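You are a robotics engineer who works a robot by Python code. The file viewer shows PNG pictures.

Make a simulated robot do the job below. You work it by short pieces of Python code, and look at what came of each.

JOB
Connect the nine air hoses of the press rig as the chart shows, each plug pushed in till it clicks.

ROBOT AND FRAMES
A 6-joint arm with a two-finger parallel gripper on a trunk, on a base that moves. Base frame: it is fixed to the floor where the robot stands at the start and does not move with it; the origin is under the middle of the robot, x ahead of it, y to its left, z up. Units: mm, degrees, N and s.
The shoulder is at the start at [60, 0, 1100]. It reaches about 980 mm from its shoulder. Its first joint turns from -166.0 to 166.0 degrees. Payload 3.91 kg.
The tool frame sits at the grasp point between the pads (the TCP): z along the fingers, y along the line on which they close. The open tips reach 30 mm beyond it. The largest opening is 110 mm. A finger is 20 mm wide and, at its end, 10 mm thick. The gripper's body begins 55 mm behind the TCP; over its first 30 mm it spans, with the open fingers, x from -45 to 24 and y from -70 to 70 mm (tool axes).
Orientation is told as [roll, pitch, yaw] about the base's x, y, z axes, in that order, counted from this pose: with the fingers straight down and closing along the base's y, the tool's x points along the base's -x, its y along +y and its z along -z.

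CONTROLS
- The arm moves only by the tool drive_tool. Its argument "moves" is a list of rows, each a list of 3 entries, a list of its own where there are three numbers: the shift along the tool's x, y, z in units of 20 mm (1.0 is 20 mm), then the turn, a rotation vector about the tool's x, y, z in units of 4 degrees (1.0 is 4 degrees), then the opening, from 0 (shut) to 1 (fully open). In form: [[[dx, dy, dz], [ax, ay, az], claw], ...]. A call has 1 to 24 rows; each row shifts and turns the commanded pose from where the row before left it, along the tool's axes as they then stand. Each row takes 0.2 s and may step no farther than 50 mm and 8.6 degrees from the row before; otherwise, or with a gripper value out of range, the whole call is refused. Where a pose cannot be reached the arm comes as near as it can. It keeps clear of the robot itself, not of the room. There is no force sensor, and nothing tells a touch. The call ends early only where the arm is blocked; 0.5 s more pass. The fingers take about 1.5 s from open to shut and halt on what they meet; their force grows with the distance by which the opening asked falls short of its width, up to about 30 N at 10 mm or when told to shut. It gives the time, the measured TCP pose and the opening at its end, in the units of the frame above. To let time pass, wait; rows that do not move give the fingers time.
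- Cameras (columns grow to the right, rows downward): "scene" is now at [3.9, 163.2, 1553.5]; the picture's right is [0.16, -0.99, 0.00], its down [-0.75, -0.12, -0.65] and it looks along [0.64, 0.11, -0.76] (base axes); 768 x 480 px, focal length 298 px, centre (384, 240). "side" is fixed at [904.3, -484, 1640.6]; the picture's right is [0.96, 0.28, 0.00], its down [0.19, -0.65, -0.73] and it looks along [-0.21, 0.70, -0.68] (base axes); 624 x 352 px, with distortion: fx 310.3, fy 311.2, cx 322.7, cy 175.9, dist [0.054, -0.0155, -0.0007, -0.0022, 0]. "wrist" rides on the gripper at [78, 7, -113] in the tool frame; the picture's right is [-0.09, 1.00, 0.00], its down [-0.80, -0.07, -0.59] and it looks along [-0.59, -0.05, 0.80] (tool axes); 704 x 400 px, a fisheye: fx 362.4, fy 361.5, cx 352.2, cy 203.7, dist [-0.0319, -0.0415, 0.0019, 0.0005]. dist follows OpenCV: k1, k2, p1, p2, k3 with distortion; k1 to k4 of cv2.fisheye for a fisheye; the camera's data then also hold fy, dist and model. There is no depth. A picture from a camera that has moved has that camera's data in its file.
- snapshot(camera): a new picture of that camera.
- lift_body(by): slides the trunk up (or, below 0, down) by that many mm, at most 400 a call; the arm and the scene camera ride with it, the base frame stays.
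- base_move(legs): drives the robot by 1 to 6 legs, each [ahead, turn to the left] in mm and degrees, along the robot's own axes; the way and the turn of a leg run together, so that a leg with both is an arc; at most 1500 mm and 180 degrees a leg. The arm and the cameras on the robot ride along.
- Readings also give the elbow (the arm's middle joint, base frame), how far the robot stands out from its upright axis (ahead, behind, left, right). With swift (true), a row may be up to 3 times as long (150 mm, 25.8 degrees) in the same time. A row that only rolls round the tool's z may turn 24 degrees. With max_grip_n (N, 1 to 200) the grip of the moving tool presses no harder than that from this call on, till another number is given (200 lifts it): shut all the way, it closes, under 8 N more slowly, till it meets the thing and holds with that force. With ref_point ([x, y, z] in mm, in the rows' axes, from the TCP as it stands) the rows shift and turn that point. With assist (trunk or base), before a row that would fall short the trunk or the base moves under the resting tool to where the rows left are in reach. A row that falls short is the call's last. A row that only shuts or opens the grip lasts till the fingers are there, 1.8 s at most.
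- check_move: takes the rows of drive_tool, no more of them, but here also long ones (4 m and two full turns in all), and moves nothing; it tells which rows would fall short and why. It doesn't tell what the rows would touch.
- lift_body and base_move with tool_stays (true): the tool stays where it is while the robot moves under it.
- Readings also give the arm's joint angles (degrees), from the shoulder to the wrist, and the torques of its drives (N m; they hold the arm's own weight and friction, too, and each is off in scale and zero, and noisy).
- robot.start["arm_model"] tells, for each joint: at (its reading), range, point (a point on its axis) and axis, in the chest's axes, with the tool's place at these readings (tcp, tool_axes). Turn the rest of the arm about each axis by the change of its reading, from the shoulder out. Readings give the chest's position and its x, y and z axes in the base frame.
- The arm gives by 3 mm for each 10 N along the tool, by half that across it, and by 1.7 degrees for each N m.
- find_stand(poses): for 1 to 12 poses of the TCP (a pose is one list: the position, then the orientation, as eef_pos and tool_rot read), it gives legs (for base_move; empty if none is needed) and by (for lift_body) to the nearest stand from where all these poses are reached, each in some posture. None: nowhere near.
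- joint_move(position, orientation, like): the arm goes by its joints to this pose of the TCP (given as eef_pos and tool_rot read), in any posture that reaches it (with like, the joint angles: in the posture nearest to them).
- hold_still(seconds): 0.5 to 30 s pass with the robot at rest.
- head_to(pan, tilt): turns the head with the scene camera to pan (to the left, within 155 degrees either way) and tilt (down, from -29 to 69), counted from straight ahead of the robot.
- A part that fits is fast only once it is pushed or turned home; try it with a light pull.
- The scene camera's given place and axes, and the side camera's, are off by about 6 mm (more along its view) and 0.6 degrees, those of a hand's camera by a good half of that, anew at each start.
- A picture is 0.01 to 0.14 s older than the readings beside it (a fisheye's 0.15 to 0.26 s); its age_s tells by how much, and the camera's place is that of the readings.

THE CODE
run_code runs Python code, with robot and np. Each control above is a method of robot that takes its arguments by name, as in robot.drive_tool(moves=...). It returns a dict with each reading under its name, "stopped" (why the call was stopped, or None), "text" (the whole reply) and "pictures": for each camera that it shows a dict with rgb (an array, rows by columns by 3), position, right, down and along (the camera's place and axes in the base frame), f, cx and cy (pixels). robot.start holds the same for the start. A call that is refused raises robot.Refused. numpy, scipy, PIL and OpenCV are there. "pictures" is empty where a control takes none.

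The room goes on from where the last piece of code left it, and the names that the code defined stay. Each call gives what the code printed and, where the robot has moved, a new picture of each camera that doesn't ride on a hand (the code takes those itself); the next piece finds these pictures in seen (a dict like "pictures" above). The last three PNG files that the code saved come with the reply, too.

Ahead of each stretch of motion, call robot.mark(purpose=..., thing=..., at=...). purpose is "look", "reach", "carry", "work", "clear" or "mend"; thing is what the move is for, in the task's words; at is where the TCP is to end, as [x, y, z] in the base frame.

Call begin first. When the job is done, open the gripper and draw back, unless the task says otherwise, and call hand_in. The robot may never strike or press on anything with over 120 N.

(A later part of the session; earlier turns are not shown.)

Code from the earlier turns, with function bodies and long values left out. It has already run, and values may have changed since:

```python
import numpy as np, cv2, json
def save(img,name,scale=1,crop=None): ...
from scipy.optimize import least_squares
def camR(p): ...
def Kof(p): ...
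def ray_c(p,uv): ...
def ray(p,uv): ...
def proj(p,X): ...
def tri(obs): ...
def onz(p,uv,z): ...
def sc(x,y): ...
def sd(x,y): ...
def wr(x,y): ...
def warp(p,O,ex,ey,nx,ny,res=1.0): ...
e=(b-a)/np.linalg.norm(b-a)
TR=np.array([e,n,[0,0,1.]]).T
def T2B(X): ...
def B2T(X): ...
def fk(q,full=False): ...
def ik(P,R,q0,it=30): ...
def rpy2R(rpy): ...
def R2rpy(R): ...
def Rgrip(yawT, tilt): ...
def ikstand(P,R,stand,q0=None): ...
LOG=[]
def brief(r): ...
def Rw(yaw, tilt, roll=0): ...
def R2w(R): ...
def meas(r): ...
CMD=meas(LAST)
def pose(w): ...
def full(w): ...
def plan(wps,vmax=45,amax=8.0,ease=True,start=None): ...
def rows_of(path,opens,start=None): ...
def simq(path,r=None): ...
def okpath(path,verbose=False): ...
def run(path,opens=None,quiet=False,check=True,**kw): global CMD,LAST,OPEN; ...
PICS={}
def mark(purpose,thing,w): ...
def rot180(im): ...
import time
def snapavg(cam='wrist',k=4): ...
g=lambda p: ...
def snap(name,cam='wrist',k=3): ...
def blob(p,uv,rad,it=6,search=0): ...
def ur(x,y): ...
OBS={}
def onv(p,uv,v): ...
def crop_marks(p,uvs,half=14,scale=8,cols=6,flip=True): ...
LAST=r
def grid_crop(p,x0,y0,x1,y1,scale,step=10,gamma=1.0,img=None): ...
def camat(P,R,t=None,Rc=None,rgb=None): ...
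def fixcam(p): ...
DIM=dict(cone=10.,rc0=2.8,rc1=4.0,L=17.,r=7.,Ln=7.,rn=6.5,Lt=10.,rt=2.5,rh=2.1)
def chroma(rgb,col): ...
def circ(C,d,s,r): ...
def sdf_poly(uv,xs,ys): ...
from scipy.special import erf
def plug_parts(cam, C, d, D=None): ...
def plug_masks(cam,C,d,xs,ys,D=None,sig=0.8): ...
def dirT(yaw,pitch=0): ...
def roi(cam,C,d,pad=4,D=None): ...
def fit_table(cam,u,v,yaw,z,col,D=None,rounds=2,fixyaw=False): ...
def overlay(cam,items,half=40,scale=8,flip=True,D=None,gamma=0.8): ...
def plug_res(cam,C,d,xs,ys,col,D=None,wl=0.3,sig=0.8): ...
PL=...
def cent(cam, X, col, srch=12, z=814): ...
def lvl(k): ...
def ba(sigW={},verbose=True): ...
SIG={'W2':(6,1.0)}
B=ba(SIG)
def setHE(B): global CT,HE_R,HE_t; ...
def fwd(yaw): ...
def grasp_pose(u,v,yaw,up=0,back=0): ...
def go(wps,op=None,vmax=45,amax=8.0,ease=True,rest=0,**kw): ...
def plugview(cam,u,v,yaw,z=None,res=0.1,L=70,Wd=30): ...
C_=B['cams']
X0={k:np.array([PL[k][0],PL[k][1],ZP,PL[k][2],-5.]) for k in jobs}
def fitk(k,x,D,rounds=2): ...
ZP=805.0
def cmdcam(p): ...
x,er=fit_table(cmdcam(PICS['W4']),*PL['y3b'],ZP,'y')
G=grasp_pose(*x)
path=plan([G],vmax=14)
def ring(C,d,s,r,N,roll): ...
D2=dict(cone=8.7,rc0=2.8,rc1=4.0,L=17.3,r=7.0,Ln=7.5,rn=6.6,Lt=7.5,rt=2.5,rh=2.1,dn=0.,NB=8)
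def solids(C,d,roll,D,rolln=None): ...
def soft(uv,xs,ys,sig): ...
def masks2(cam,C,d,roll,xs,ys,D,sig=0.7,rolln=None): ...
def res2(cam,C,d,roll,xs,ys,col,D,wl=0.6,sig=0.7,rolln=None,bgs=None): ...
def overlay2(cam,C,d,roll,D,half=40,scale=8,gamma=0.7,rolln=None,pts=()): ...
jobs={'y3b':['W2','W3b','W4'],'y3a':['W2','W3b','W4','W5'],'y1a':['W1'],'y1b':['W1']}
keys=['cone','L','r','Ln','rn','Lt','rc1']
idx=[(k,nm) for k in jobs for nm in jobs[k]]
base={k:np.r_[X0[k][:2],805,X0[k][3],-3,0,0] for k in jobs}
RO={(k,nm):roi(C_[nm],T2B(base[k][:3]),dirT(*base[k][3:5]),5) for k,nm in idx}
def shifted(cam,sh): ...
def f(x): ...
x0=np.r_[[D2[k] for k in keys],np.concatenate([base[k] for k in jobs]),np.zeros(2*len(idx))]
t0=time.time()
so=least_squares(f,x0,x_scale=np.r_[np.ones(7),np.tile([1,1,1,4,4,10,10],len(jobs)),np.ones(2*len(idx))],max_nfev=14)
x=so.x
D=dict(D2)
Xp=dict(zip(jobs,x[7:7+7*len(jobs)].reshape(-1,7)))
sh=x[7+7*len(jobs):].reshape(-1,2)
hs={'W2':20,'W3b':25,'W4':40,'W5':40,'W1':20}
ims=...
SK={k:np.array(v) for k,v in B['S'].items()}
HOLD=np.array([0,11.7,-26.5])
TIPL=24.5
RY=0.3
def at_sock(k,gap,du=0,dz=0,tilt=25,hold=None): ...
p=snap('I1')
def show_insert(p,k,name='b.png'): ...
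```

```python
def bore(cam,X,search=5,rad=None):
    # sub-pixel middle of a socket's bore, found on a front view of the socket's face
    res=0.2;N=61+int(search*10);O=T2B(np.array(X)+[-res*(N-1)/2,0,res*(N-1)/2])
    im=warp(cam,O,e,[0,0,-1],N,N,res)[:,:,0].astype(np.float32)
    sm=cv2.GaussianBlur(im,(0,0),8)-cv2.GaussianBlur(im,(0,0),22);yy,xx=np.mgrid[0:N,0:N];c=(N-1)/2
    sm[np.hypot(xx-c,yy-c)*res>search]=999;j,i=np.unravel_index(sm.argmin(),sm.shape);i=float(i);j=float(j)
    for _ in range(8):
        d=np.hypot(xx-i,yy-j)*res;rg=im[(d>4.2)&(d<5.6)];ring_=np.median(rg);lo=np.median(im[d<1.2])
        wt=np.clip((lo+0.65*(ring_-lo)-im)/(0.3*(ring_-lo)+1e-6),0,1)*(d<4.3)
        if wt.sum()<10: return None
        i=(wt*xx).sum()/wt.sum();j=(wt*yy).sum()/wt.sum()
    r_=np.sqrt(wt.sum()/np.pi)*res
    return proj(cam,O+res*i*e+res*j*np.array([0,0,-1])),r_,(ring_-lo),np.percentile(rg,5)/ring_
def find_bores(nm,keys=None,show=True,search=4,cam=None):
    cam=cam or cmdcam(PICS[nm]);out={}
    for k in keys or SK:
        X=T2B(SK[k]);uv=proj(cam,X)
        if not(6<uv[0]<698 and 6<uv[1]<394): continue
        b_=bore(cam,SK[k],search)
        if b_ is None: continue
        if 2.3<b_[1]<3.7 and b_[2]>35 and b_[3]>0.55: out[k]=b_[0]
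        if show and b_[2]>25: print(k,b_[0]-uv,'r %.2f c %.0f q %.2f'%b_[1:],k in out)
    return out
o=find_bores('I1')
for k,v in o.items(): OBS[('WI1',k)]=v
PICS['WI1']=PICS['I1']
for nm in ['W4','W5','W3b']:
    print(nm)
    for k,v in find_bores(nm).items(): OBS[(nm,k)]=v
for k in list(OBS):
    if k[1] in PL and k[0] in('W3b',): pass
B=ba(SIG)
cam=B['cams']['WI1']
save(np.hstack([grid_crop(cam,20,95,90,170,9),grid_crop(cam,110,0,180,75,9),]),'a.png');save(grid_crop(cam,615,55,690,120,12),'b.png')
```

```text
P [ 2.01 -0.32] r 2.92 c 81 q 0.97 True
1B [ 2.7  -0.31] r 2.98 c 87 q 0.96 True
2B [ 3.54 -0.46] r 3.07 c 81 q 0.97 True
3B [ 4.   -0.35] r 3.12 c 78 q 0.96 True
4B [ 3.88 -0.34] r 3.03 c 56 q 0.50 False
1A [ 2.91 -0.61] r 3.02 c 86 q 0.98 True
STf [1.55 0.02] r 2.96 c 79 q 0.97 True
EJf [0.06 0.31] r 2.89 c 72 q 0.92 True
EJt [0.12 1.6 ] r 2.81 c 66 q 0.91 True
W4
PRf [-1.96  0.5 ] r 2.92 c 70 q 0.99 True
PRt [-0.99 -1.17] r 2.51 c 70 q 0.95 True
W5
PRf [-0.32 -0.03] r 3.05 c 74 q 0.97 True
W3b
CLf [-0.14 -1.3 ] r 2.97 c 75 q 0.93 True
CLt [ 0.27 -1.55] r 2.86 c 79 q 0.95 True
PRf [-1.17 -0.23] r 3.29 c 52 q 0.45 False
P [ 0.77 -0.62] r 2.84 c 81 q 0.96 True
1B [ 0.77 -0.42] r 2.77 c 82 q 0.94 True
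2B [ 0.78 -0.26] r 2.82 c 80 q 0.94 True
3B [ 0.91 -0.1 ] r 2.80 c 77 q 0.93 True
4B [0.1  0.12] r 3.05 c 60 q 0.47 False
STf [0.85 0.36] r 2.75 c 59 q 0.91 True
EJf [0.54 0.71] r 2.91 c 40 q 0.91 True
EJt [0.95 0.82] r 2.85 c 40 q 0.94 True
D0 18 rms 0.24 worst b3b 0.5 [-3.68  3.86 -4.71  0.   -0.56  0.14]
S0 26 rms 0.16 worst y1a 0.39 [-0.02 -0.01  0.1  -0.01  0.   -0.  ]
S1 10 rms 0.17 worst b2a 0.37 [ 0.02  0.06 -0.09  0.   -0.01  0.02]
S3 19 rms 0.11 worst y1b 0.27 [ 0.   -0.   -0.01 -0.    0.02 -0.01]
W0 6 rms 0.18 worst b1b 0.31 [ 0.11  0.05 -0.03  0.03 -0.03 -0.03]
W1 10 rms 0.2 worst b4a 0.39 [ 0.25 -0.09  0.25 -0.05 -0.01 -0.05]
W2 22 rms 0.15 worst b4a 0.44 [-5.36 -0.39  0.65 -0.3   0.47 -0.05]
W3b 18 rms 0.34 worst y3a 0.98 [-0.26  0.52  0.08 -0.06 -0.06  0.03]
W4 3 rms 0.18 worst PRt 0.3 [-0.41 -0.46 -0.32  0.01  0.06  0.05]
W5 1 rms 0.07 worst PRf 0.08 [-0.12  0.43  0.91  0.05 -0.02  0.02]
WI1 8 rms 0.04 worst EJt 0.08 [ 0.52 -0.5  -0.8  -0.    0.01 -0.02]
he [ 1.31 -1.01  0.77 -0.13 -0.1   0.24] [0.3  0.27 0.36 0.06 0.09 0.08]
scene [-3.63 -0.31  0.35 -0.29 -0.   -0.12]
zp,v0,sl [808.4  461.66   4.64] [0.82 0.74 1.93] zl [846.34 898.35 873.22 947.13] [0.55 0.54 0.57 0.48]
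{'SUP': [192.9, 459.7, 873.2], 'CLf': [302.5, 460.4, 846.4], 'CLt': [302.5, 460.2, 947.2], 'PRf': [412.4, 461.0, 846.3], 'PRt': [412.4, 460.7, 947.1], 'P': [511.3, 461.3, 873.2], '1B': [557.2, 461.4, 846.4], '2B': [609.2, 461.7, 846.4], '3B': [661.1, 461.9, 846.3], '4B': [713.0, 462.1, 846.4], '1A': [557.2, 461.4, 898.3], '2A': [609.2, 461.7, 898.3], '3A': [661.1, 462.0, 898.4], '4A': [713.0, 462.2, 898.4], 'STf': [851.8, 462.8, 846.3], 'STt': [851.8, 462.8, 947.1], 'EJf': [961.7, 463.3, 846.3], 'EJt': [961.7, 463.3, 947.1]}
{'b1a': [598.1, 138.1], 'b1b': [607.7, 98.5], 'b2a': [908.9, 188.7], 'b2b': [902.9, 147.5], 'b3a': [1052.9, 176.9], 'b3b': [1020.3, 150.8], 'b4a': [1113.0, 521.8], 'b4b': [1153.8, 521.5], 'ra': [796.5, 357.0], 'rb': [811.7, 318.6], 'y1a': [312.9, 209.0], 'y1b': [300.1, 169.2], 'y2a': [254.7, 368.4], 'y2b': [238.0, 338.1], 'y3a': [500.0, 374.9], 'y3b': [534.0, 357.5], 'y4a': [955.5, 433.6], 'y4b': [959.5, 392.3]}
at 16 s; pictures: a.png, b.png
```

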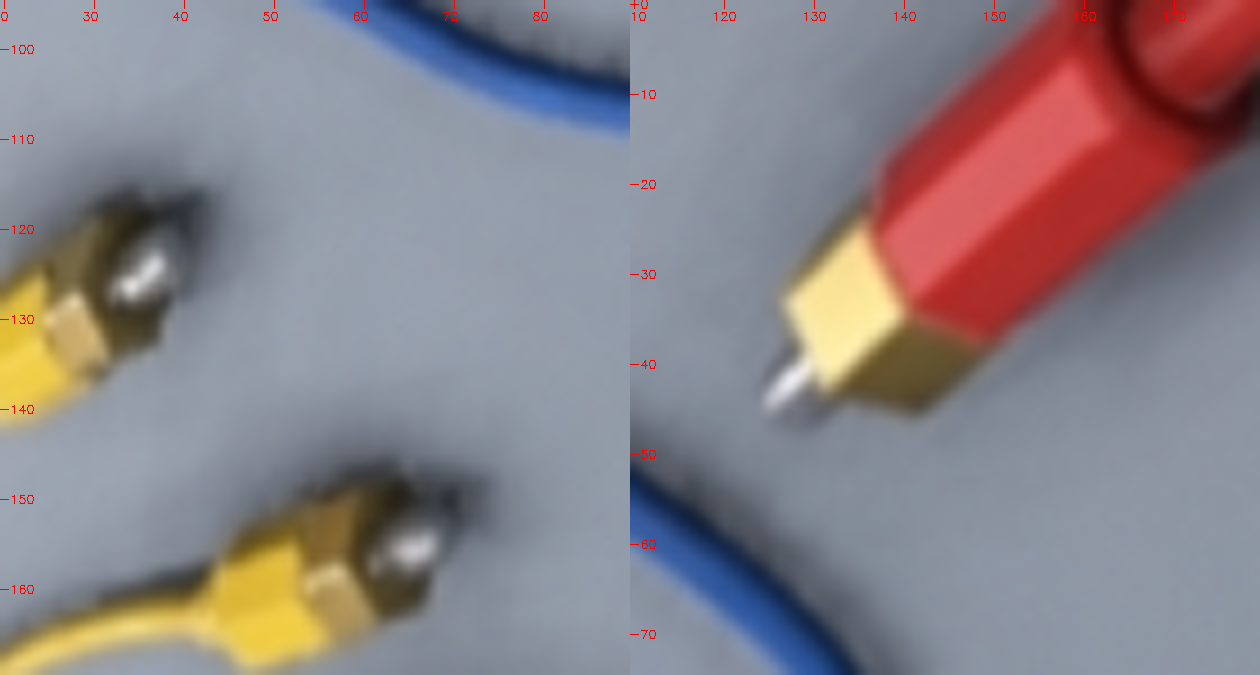

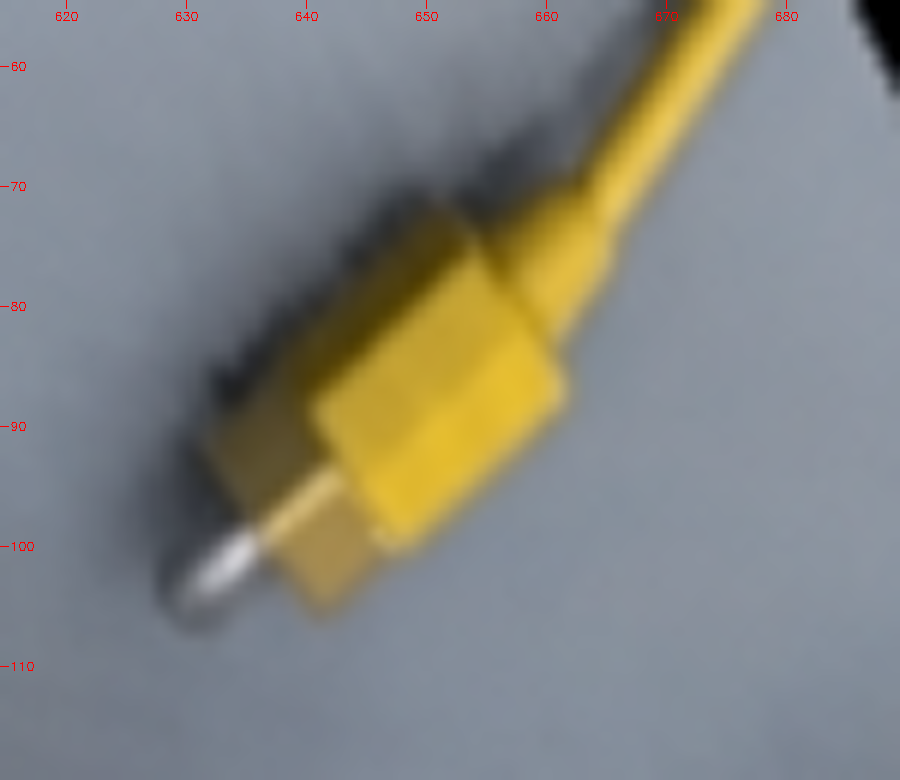

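```python
setHE(B);SK={k:np.array(v) for k,v in B['S'].items()};C_.update(B['cams'])
cam=C_['WI1']
print(B2T(onz(cam,(651,86),805)),B2T(onz(cam,(630,105),805)),B2T(onz(cam,(153,19),805)),B2T(onz(cam,(126,45),805)))
def roi2(cam,C,d,D,pad=4):
    uv=proj(cam,np.vstack([np.vstack(s_[1:]) for s_ in solids(C,d,0,D)[:4]]))
    H,W=cam['rgb'].shape[:2];lo=np.maximum(np.floor(uv.min(0)-pad),0).astype(int);hi=np.minimum(np.ceil(uv.max(0)+pad),[W-1,H-1]).astype(int)
    ys,xs=np.mgrid[lo[1]:hi[1]+1,lo[0]:hi[0]+1];k=sdf_poly(uv,xs,ys)<pad
    return xs[k],ys[k]
D2.update(cone=8,rc0=2.8,rc1=4,L=18,r=7,Ln=8,rn=6.8,Lt=9,rt=2.7)
keys=['cone','L','r','Ln','rn','Lt','rt','rc1'];ims=[]
for col,uvc,uvt in [('y',(651,86),(630,105)),('r',(153,19),(126,45))]:
    a_=B2T(onz(cam,uvc,805));b_=B2T(onz(cam,uvt,805));yaw=np.degrees(np.arctan2(-(b_-a_)[0],(b_-a_)[1]))
    xs,ys=roi2(cam,T2B(a_),dirT(yaw),D2,5);best=None
    for rl in (0,20):
        def f(x):
            D=dict(D2);D.update(zip(keys,x[6:]))
            return np.r_[res2(cam,T2B([x[0],x[1],805]),dirT(x[2],x[3]),x[4],xs,ys,col,D,wl=1.0,rolln=x[5]),x[3]*10,(x[6:]-[D2[k] for k in keys])*8]
        so=least_squares(f,np.r_[a_[:2],yaw,0,rl,rl,[D2[k] for k in keys]],x_scale=np.r_[1,1,4,4,10,10,np.ones(8)],max_nfev=25)
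        if best is None or so.cost<best.cost: best=so
    x=best.x;D=dict(D2);D.update(zip(keys,x[6:]));print(col,x[:6],{k:round(float(D[k]),2) for k in keys})
    ims.append(overlay2(cam,T2B([x[0],x[1],805]),dirT(x[2],x[3]),x[4],D,40,9,rolln=x[5]))
save(np.hstack(ims),'a.png')
```

```text
[513.57 411.18 805.  ] [525.74 433.46 805.  ] [799.58 358.51 805.  ] [820.88 367.24 805.  ]
y [513.9  411.56 -29.66   1.21   4.45   9.41] {'cone': 8.23, 'L': 18.4, 'r': 6.54, 'Ln': 7.59, 'rn': 6.24, 'Lt': 6.22, 'rt': 1.09, 'rc1': 3.07}
r [796.9  357.89 -68.94   3.07   2.38  -0.68] {'cone': 7.87, 'L': 17.45, 'r': 6.56, 'Ln': 7.42, 'rn': 6.63, 'Lt': 6.31, 'rt': 9.48, 'rc1': 3.03}
at 16 s; pictures: a.png
```

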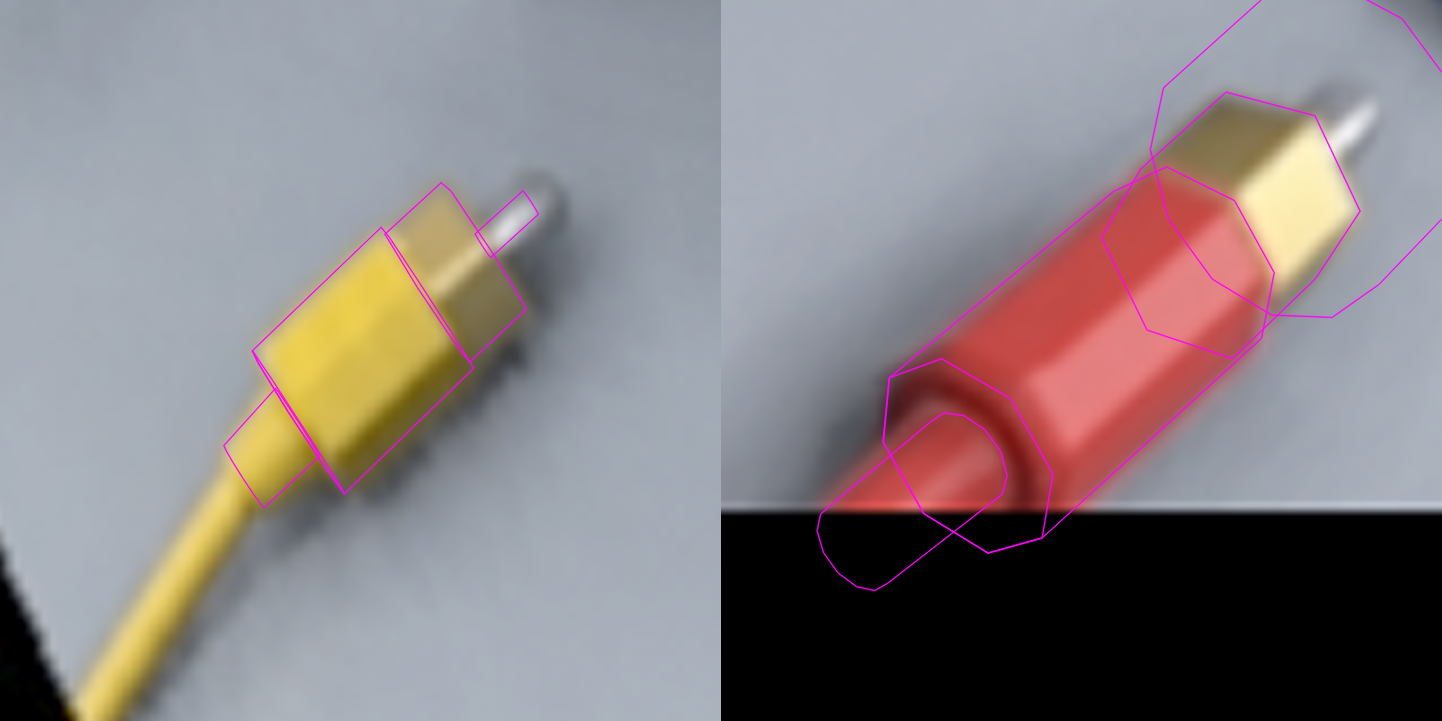

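```python
D2.update(cone=8,rc0=2.8,rc1=3.6,L=18,r=6.65,Ln=7.5,rn=6.55,Lt=8.2,rt=2.5);TIPL=25.5
# "hand frame": the table frame, with the TCP at its origin, for yaw 0 and tilt 25
def handcam(p):
    c=camat(np.zeros(3),Rw(0,25),rgb=p['rgb']);return c
def H2B(X): return TR@np.array(X,float)
def finger_bgs(cam,xs,ys,w):
    R=Rw(0,25);out=[]
    for sgn in(-1,1):
        P=np.array([[x,sgn*y,z] for x in(-9.6,9.6) for y in(w/2,w/2+9) for z in(-20,30)])@R.T
        out.append(soft(proj(cam,P),xs,ys,0.7))
    return out
def fit_held(p,col,h0=(0,11.7,-26.2),pitch0=-2,sz=0.5,show='b.png',wl=0.5,rolls=(0,)):
    cam=handcam(p);xs,ys=roi2(cam,H2B(h0),dirT(0,pitch0),D2,4);bgs=finger_bgs(cam,xs,ys,13.2)
    best=None
    for rl in rolls:
        def f(x): return np.r_[res2(cam,H2B(x[:3]),dirT(x[3],x[4]),x[5],xs,ys,col,D2,wl=wl,rolln=x[6],bgs=bgs),(x[2]-h0[2])/sz*30,x[3]*3,(x[5:7]-rl)*0.5]
        so=least_squares(f,np.r_[h0,0,pitch0,rl,rl],x_scale=[1,1,1,4,4,10,10],max_nfev=25)
        if best is None or so.cost<best.cost: best=so
    x=best.x;d=TR.T@dirT(x[3],x[4]);tip=x[:3]+TIPL*d
    print('held: C',x[:3],'yaw,pitch',x[3:5],'roll',x[5:],'tip',tip,'rms',np.sqrt(2*best.cost/len(xs)).round(1))
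    if show: save(np.hstack([overlay2(cam,H2B(x[:3]),dirT(x[3],x[4]),x[5],D2,36,10,rolln=x[6]),rot180(cv2.resize((255*(cv2.getRectSubPix(cam['rgb'],(73,73),tuple(proj(cam,H2B(x[:3]))))/255.)**0.6).astype(np.uint8),(721,721),interpolation=cv2.INTER_CUBIC))]),show)
    return x,tip
x5,tip5=fit_held(PICS['W5'],'y',show='a.png');x1,tip1=fit_held(PICS['I1'],'y')
def pnp(p,obs,sp=1.5,sr=0.15):
    # true TCP pose (table frame) from the bores seen, near the commanded pose
    ks=list(obs);X=T2B(np.array([SK[k] for k in ks]));U=np.array([obs[k] for k in ks])
    def f(x): return np.r_[((proj(camat(*pose(p['cmd']+x)),X)-U)/0.12).ravel(),x[:3]/sp,x[3:]/sr]
    so=least_squares(f,np.zeros(6),loss='soft_l1',f_scale=2);return so.x,np.abs(so.fun[:-6]).max()*0.12
o=find_bores('I1',show=False);o['4B']=bore(cmdcam(PICS['I1']),SK['4B'])[0]
dx,er=pnp(PICS['I1'],o);print(list(o),dx,er)
w_=PICS['I1']['cmd']+dx
def tipT(w_,tip): 
    P,R=pose(w_);return B2T(P+R@Rw(0,25).T@H2B(tip))
print('socket - tip',SK['4B']-tipT(w_,tip1))
```

```text
held: C [  0.29  10.13 -25.58] yaw,pitch [ 0.25 -6.5 ] roll [-5.   -5.59] tip [  0.17  35.46 -28.47] rms 8.4
held: C [  0.79  10.35 -26.11] yaw,pitch [-1.58 -6.86] roll [ -5.42 -16.08] tip [  1.49  35.66 -29.15] rms 12.0
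['P', '1B', '2B', '3B', '1A', 'STf', 'EJf', 'EJt', '4B'] [ 1.03  0.63 -0.14  0.01 -0.03  0.07] 0.12092103568923562
socket - tip [-3.61 11.02  3.55]
at 16 s; pictures: a.png, b.png
```

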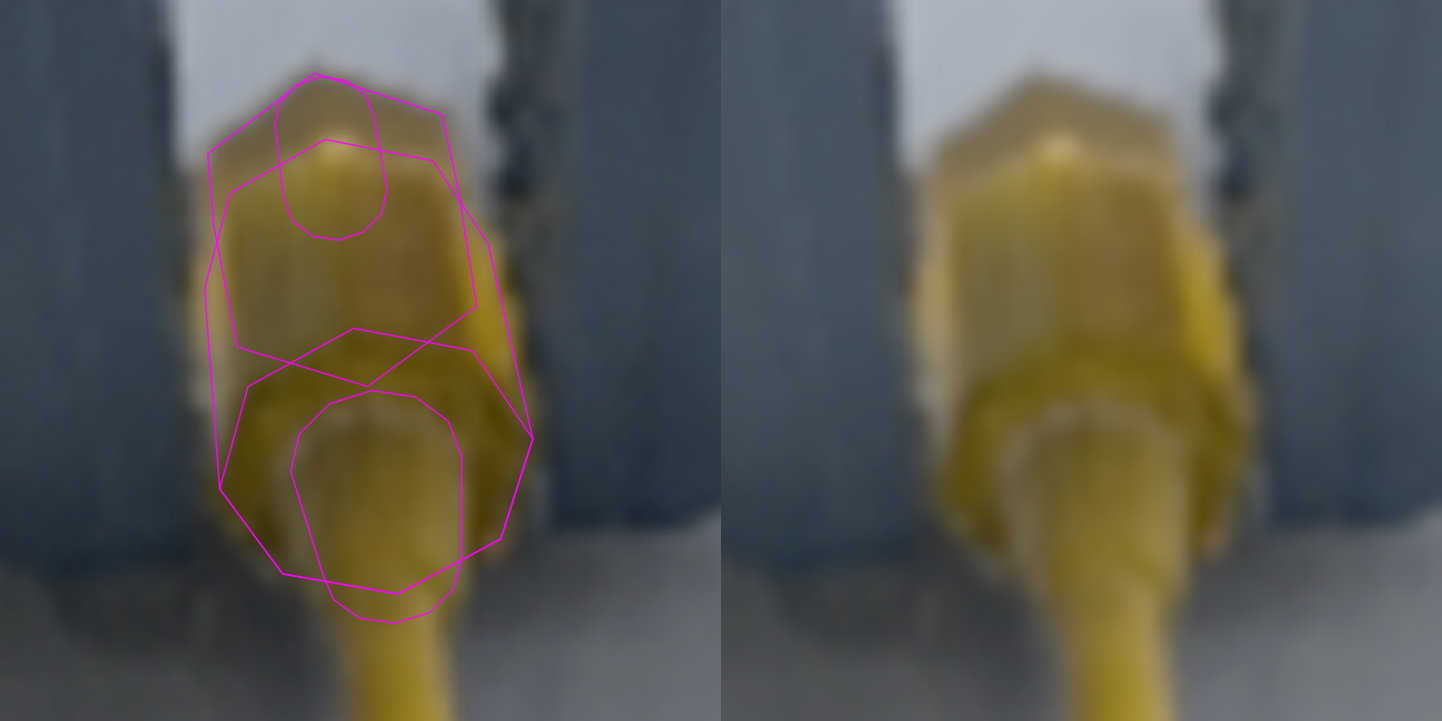

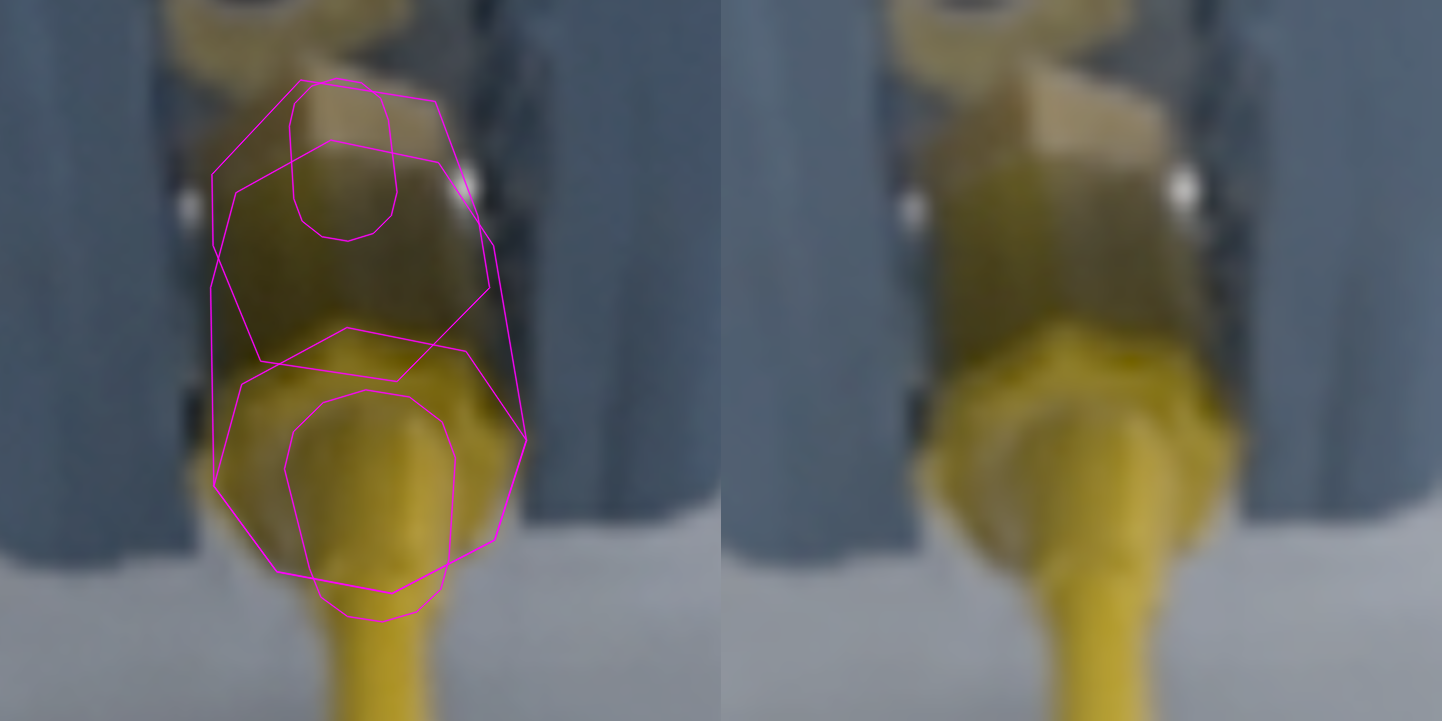

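```python
def aim(k,tip,gap,tilt=25,yaw=None,off=(0,0,0),dx=None):
    # commanded pose that puts the plug's tip 'gap' mm before the socket's face
    yaw=RY if yaw is None else yaw;dx=np.zeros(6) if dx is None else dx
    w_=np.r_[0,0,0,yaw,tilt,0.];t=tipT(w_,tip)
    w_[:3]=SK[k]-gap*fwd(RY)+np.array(off)-t
    return w_-dx
def state(nm,k=None,tip=None):
    p=snap(nm);o=find_bores(nm,show=False,search=5)
    d_,er=pnp(p,o,sp=3,sr=0.3);p['dx']=d_
    print(nm,list(o),'true-cmd',d_,'er %.2f'%er)
    if k: print('  socket-tip',SK[k]-tipT(p['cmd']+d_,tip))
    return p,d_
def zoomheld(ps,name='b.png',half=55,scale=5):
    c=proj(handcam(ps[0]),H2B([0,20,-26]))
    save(np.hstack([rot180(cv2.resize((255*(cv2.getRectSubPix(p['rgb'],(2*half,2*half),tuple(c))/255.)**0.7).astype(np.uint8),None,fx=scale,fy=scale,interpolation=cv2.INTER_CUBIC)) for p in ps]),name)
TIP=np.array([0.3,34.8,-28.0]);DX=dx.copy();TL=30.5
mark('work','yellow hose, plug into valve 4 port B',aim('4B',TIP,-9,TL,dx=DX))
go([aim('4B',TIP,3,TL,dx=DX)],vmax=6,amax=3,ease=False)
go([aim('4B',TIP,-3,TL,dx=DX)],vmax=2,ease=False,rest=2)
p,d_=state('I2','4B',TIP);save(rot180(p['rgb']),'a.png',2);zoomheld([PICS['I1'],p],scale=6)
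```

```text
t 16.9 cmd [711.92 421.19 871.04   0.29  30.53  -0.07] meas-cmd [ 0.89  1.19  0.36  0.03 -0.03 -0.11] w 12.8 tq [-0.99, -22.12, -0.02, -4.94, 0.02, -0.56, -0.04]
t 18.1 cmd [711.89 427.19 871.04   0.29  30.53  -0.07] meas-cmd [ 0.83 -0.38  0.06 -0.12 -0.23 -0.19] w 12.6 tq [-1.76, -22.78, -0.12, -6.19, 0.03, -0.9, -0.04]
I2 ['P', '1B', '2B', '3B', '1A', 'STf', 'EJf', 'EJt'] true-cmd [ 0.73 -0.96  0.63 -0.11 -0.32 -0.16] er 0.09
  socket-tip [ 0.15 -1.28 -0.59]
at 18 s; pictures: scene, side, a.png, b.png
```

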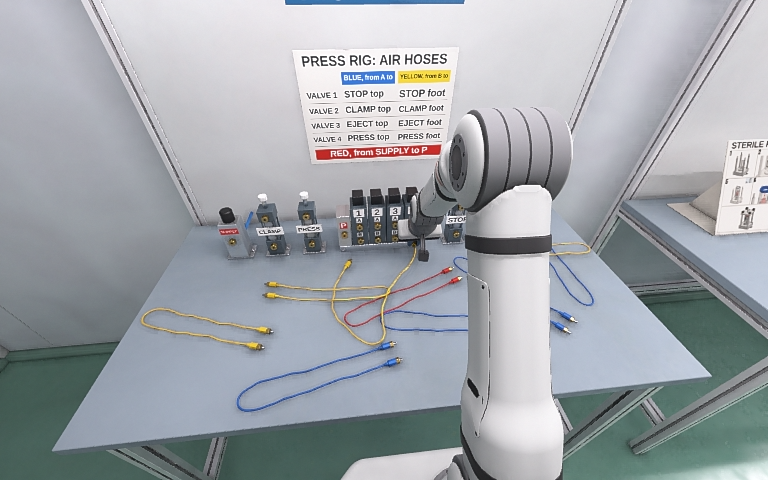

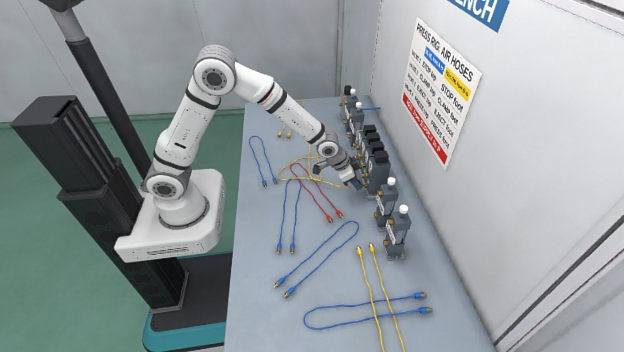

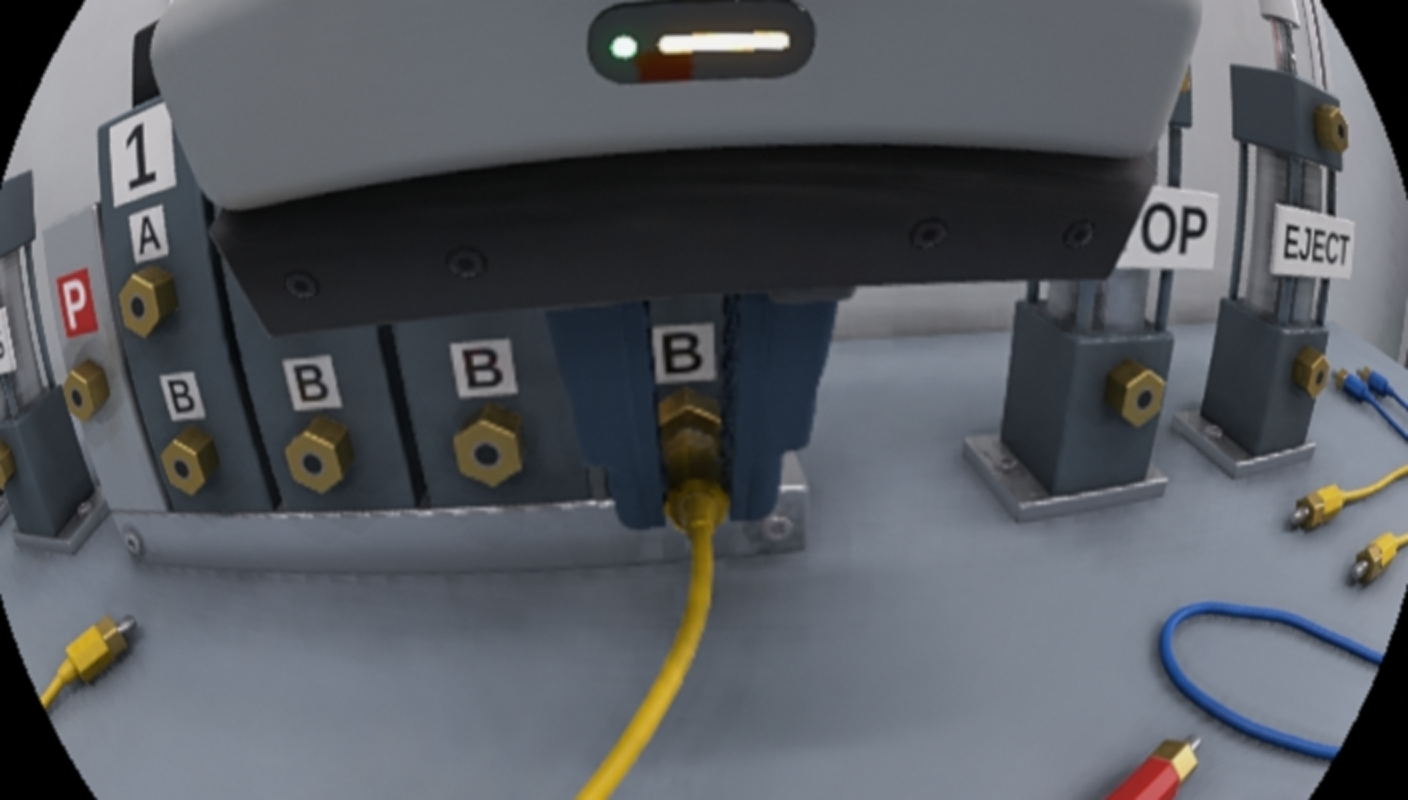

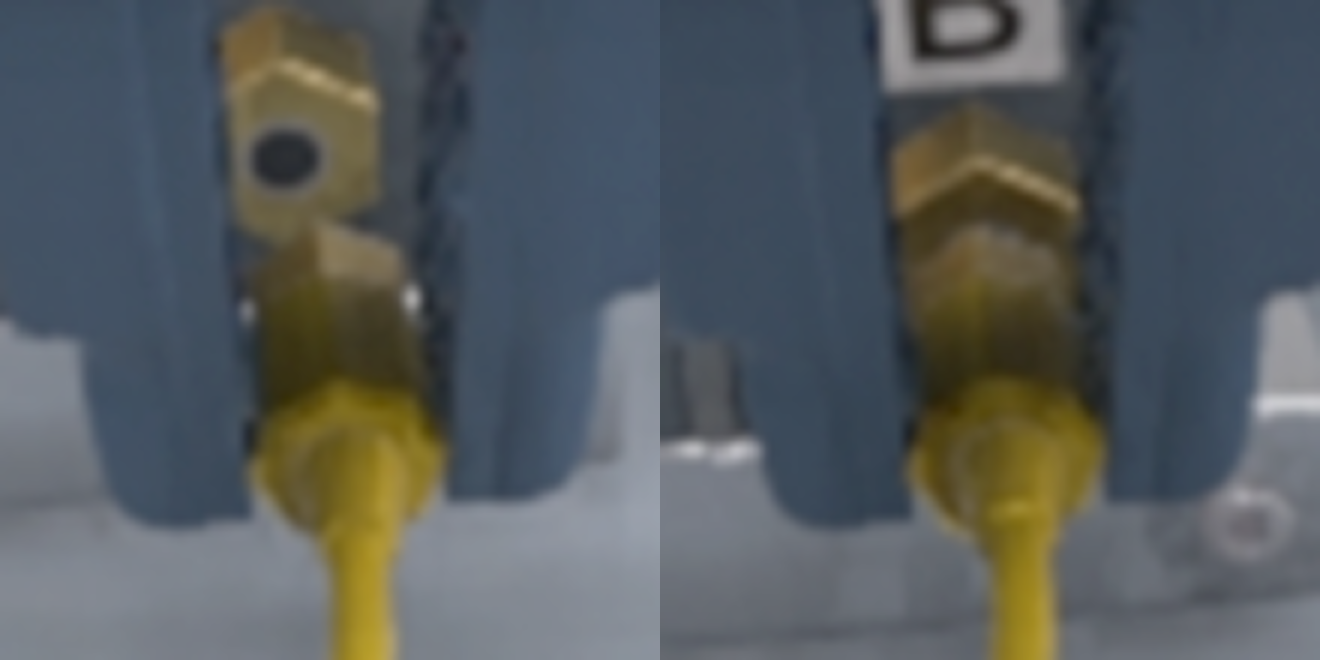

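```python
def force(d_,ref,w_):
    R=TR.T@Rw(*w_[3:]);dl=R.T@(d_[:3]-ref[:3]);return R@(dl/np.array([0.15,0.15,0.3]))
print(force(PICS['I2']['dx'],DX,CMD))
go([CMD+[0,0,-1.2,0,0,0]],ease=False,rest=2)
p,d_=state('I3','4B',TIP);print('F',force(d_,DX,CMD));zoomheld([PICS['I2'],p],scale=6)
```

```text
[-2.04 -8.12  0.92]
t 18.8 cmd [711.89 427.19 869.84   0.29  30.53  -0.07] meas-cmd [ 1.05 -0.15  1.16  0.03 -0.23 -0.11] w 12.6 tq [-0.91, -22.23, -0.03, -5.92, -0.03, -0.96, 0.02]
I3 ['P', '1B', '2B', '3B', '1A', 'STf', 'EJf', 'EJt'] true-cmd [ 0.86 -0.7   1.76 -0.04 -0.25 -0.14] er 0.11
  socket-tip [ 0.06 -1.58 -0.56]
F [-1.13 -4.93  6.07]
at 19 s; pictures: scene, side, b.png
```

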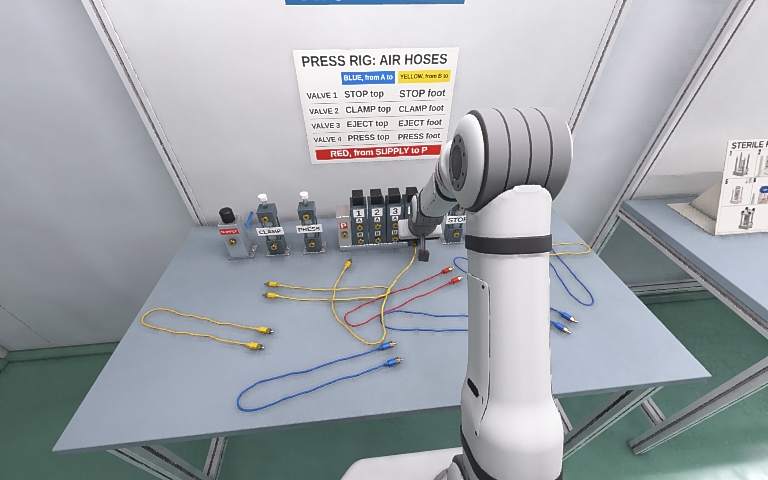

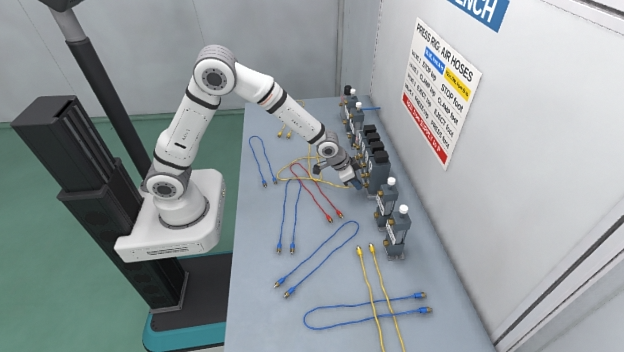

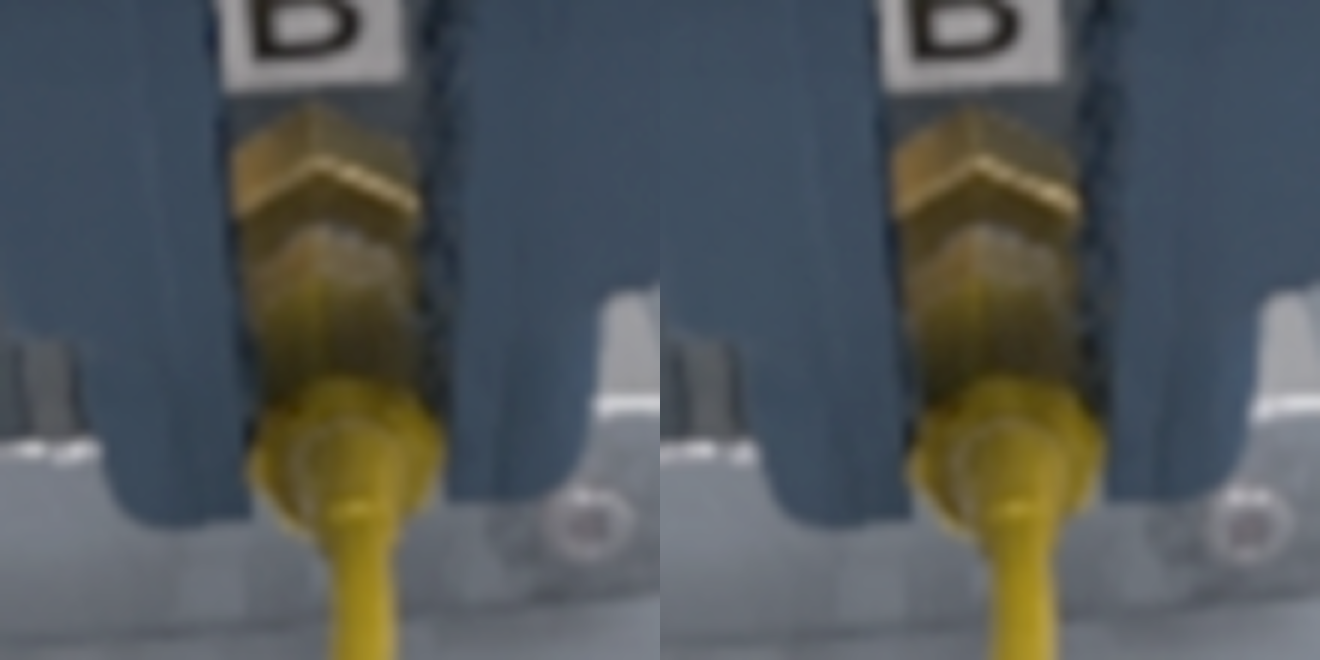

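```python
def wait(t=0.5):
    global LAST
    LAST=robot.hold_still(seconds=t);m=meas(LAST);m[3]=CMD[3]+(m[3]-CMD[3]+180)%360-180
    print('t',LAST['clock'],'meas-cmd',m-CMD,'w',LAST['gripper_width'],'tq',LAST['joint torques'])
wait()
p,d_=state('I4','4B',TIP);print('F',force(d_,DX,CMD));zoomheld([PICS['I3'],p],scale=6)
for c,m,r_ in LOG[-4:]:
    print(r_['joint angles'],simq([c],r_)[0][0],r_['chest position'])
```

```text
t 19.3 meas-cmd [ 1.05 -0.15  1.16  0.03 -0.23 -0.11] w 12.6 tq [-0.88, -22.17, 0.04, -5.97, 0.03, -0.9, -0.04]
I4 ['P', '1B', '2B', '3B', '1A', 'STf', 'EJf', 'EJt'] true-cmd [ 0.89 -0.67  1.76 -0.03 -0.25 -0.13] er 0.10
  socket-tip [ 0.04 -1.6  -0.56]
F [-0.92 -4.78  6.1 ]
[1.5, 27.6, 0.0, 108.2, 2.5, 19.1, -4.0] [  1.32  27.46 108.34   1.97  19.22  -3.26] [183.0, 50.9, 959.2]
[1.2, 27.3, 0.0, 110.6, 2.8, 11.6, -4.1] [  1.06  27.2  110.9    2.97  11.4   -4.04] [183.1, 51.0, 959.2]
[1.1, 27.9, 0.0, 109.6, 1.9, 12.3, -3.0] [  1.02  27.86 109.73   2.69  11.9   -3.73] [183.1, 50.8, 959.2]
[1.2, 27.9, 0.0, 109.5, 2.5, 12.2, -3.7] [  1.03  28.   109.73   2.77  11.76  -3.81] [182.9, 50.8, 959.2]
at 19 s; pictures: scene, side, b.png
```

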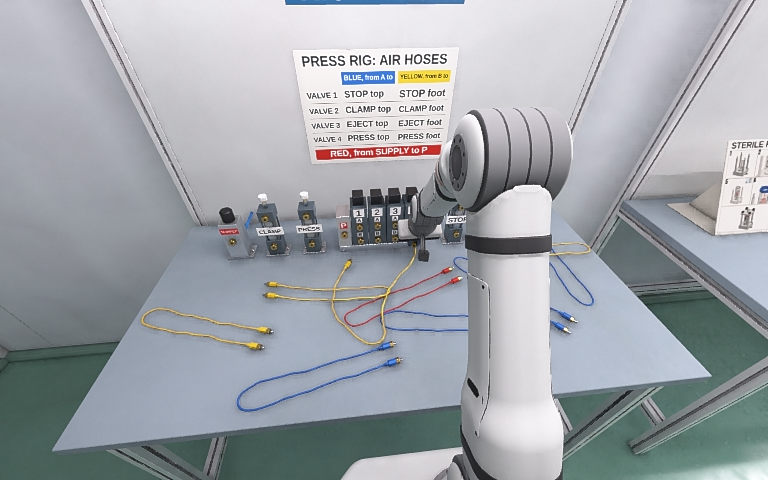

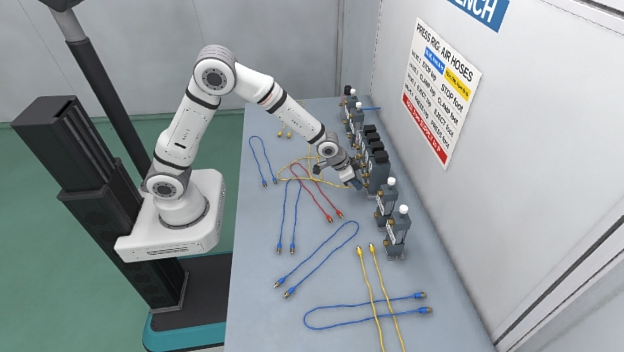

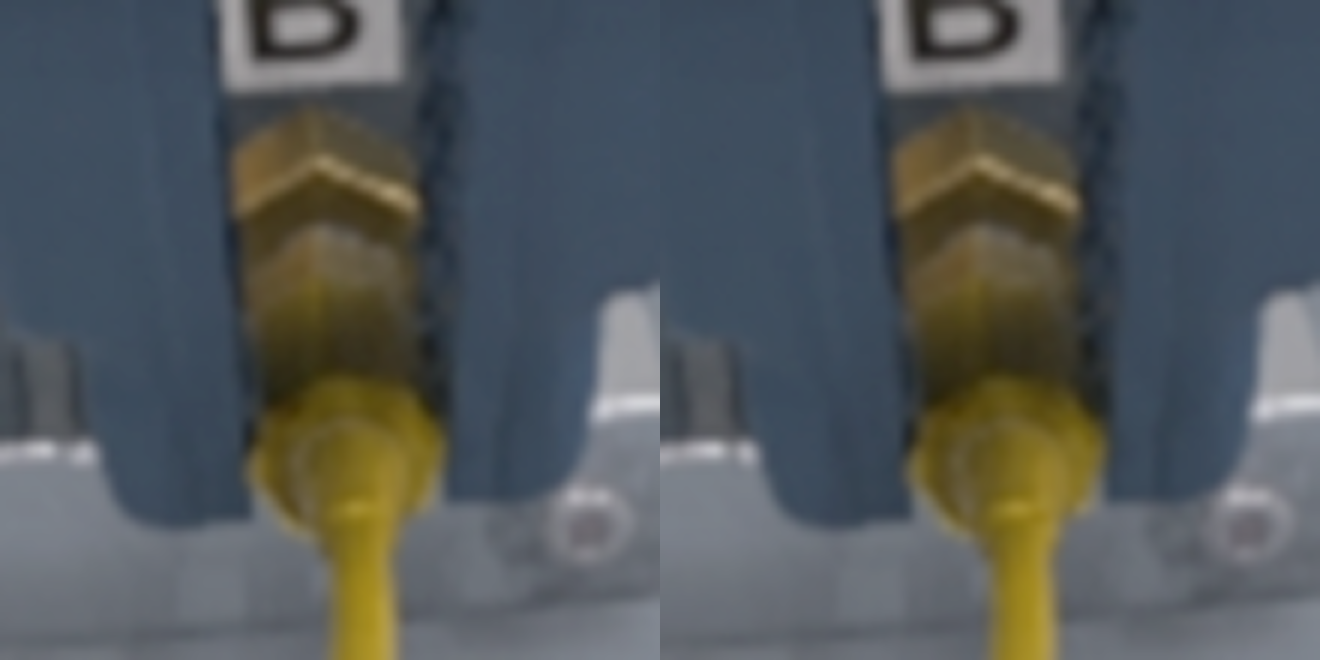

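```python
go([CMD+[0,4,0.3,0,0,0]],vmax=2,ease=False,rest=3)
p,d_=state('I5','4B',TIP);print('F',force(d_,DX,CMD));zoomheld([PICS['I4'],p],scale=6)
```

```text
t 20.6 cmd [711.89 431.19 870.14   0.29  30.53  -0.07] meas-cmd [ 0.71 -3.45  1.96 -0.12 -0.13 -0.19] w 12.6 tq [-1.84, -20.88, 0.08, -6.27, 0.07, -1.14, -0.09]
I5 ['P', '1B', '2B', '3B', '1A', 'STf', 'EJf', 'EJt'] true-cmd [ 0.82 -3.45  1.45 -0.11 -0.25 -0.19] er 0.14
  socket-tip [ 0.04 -2.83 -0.55]
F [ -1.42 -21.37   0.72]
at 21 s; pictures: scene, side, b.png
```

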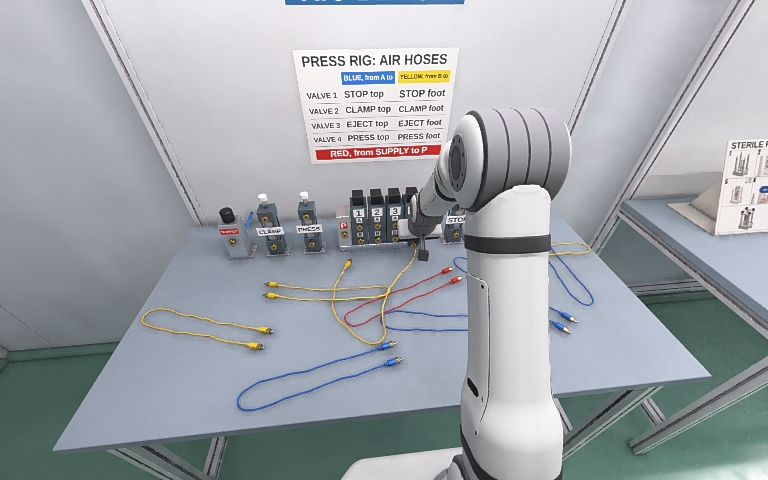

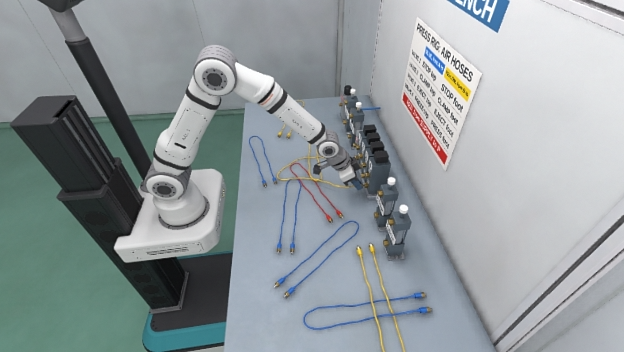

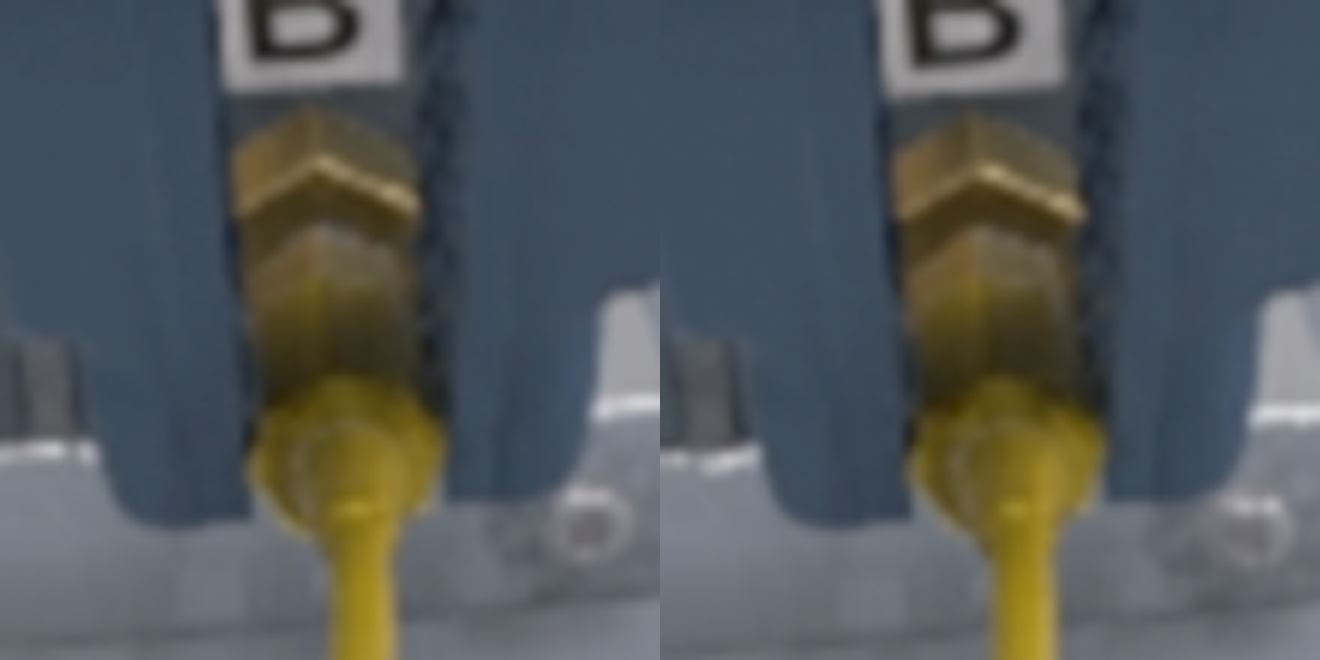

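```python
go([CMD+[0,4,0,0,0,0]],vmax=2,ease=False,rest=3)
p,d_=state('I6','4B',TIP);print('F',force(d_,DX,CMD));zoomheld([PICS['I5'],p],scale=6)
```

```text
t 21.7 cmd [711.89 435.19 870.14   0.29  30.53  -0.07] meas-cmd [ 0.21 -5.14  1.86 -0.12 -0.63 -0.19] w 12.6 tq [-1.51, -22.75, 0.19, -8.28, 0.07, -1.98, -0.04]
I6 ['P', '1B', '2B', '3B', '1A', 'STf', 'EJt'] true-cmd [ 0.87 -5.39  1.69 -0.08 -0.67 -0.17] er 0.11
  socket-tip [ 0.01 -4.7  -0.52]
F [ -1.1  -32.29  -1.1 ]
at 22 s; pictures: scene, side, b.png
```

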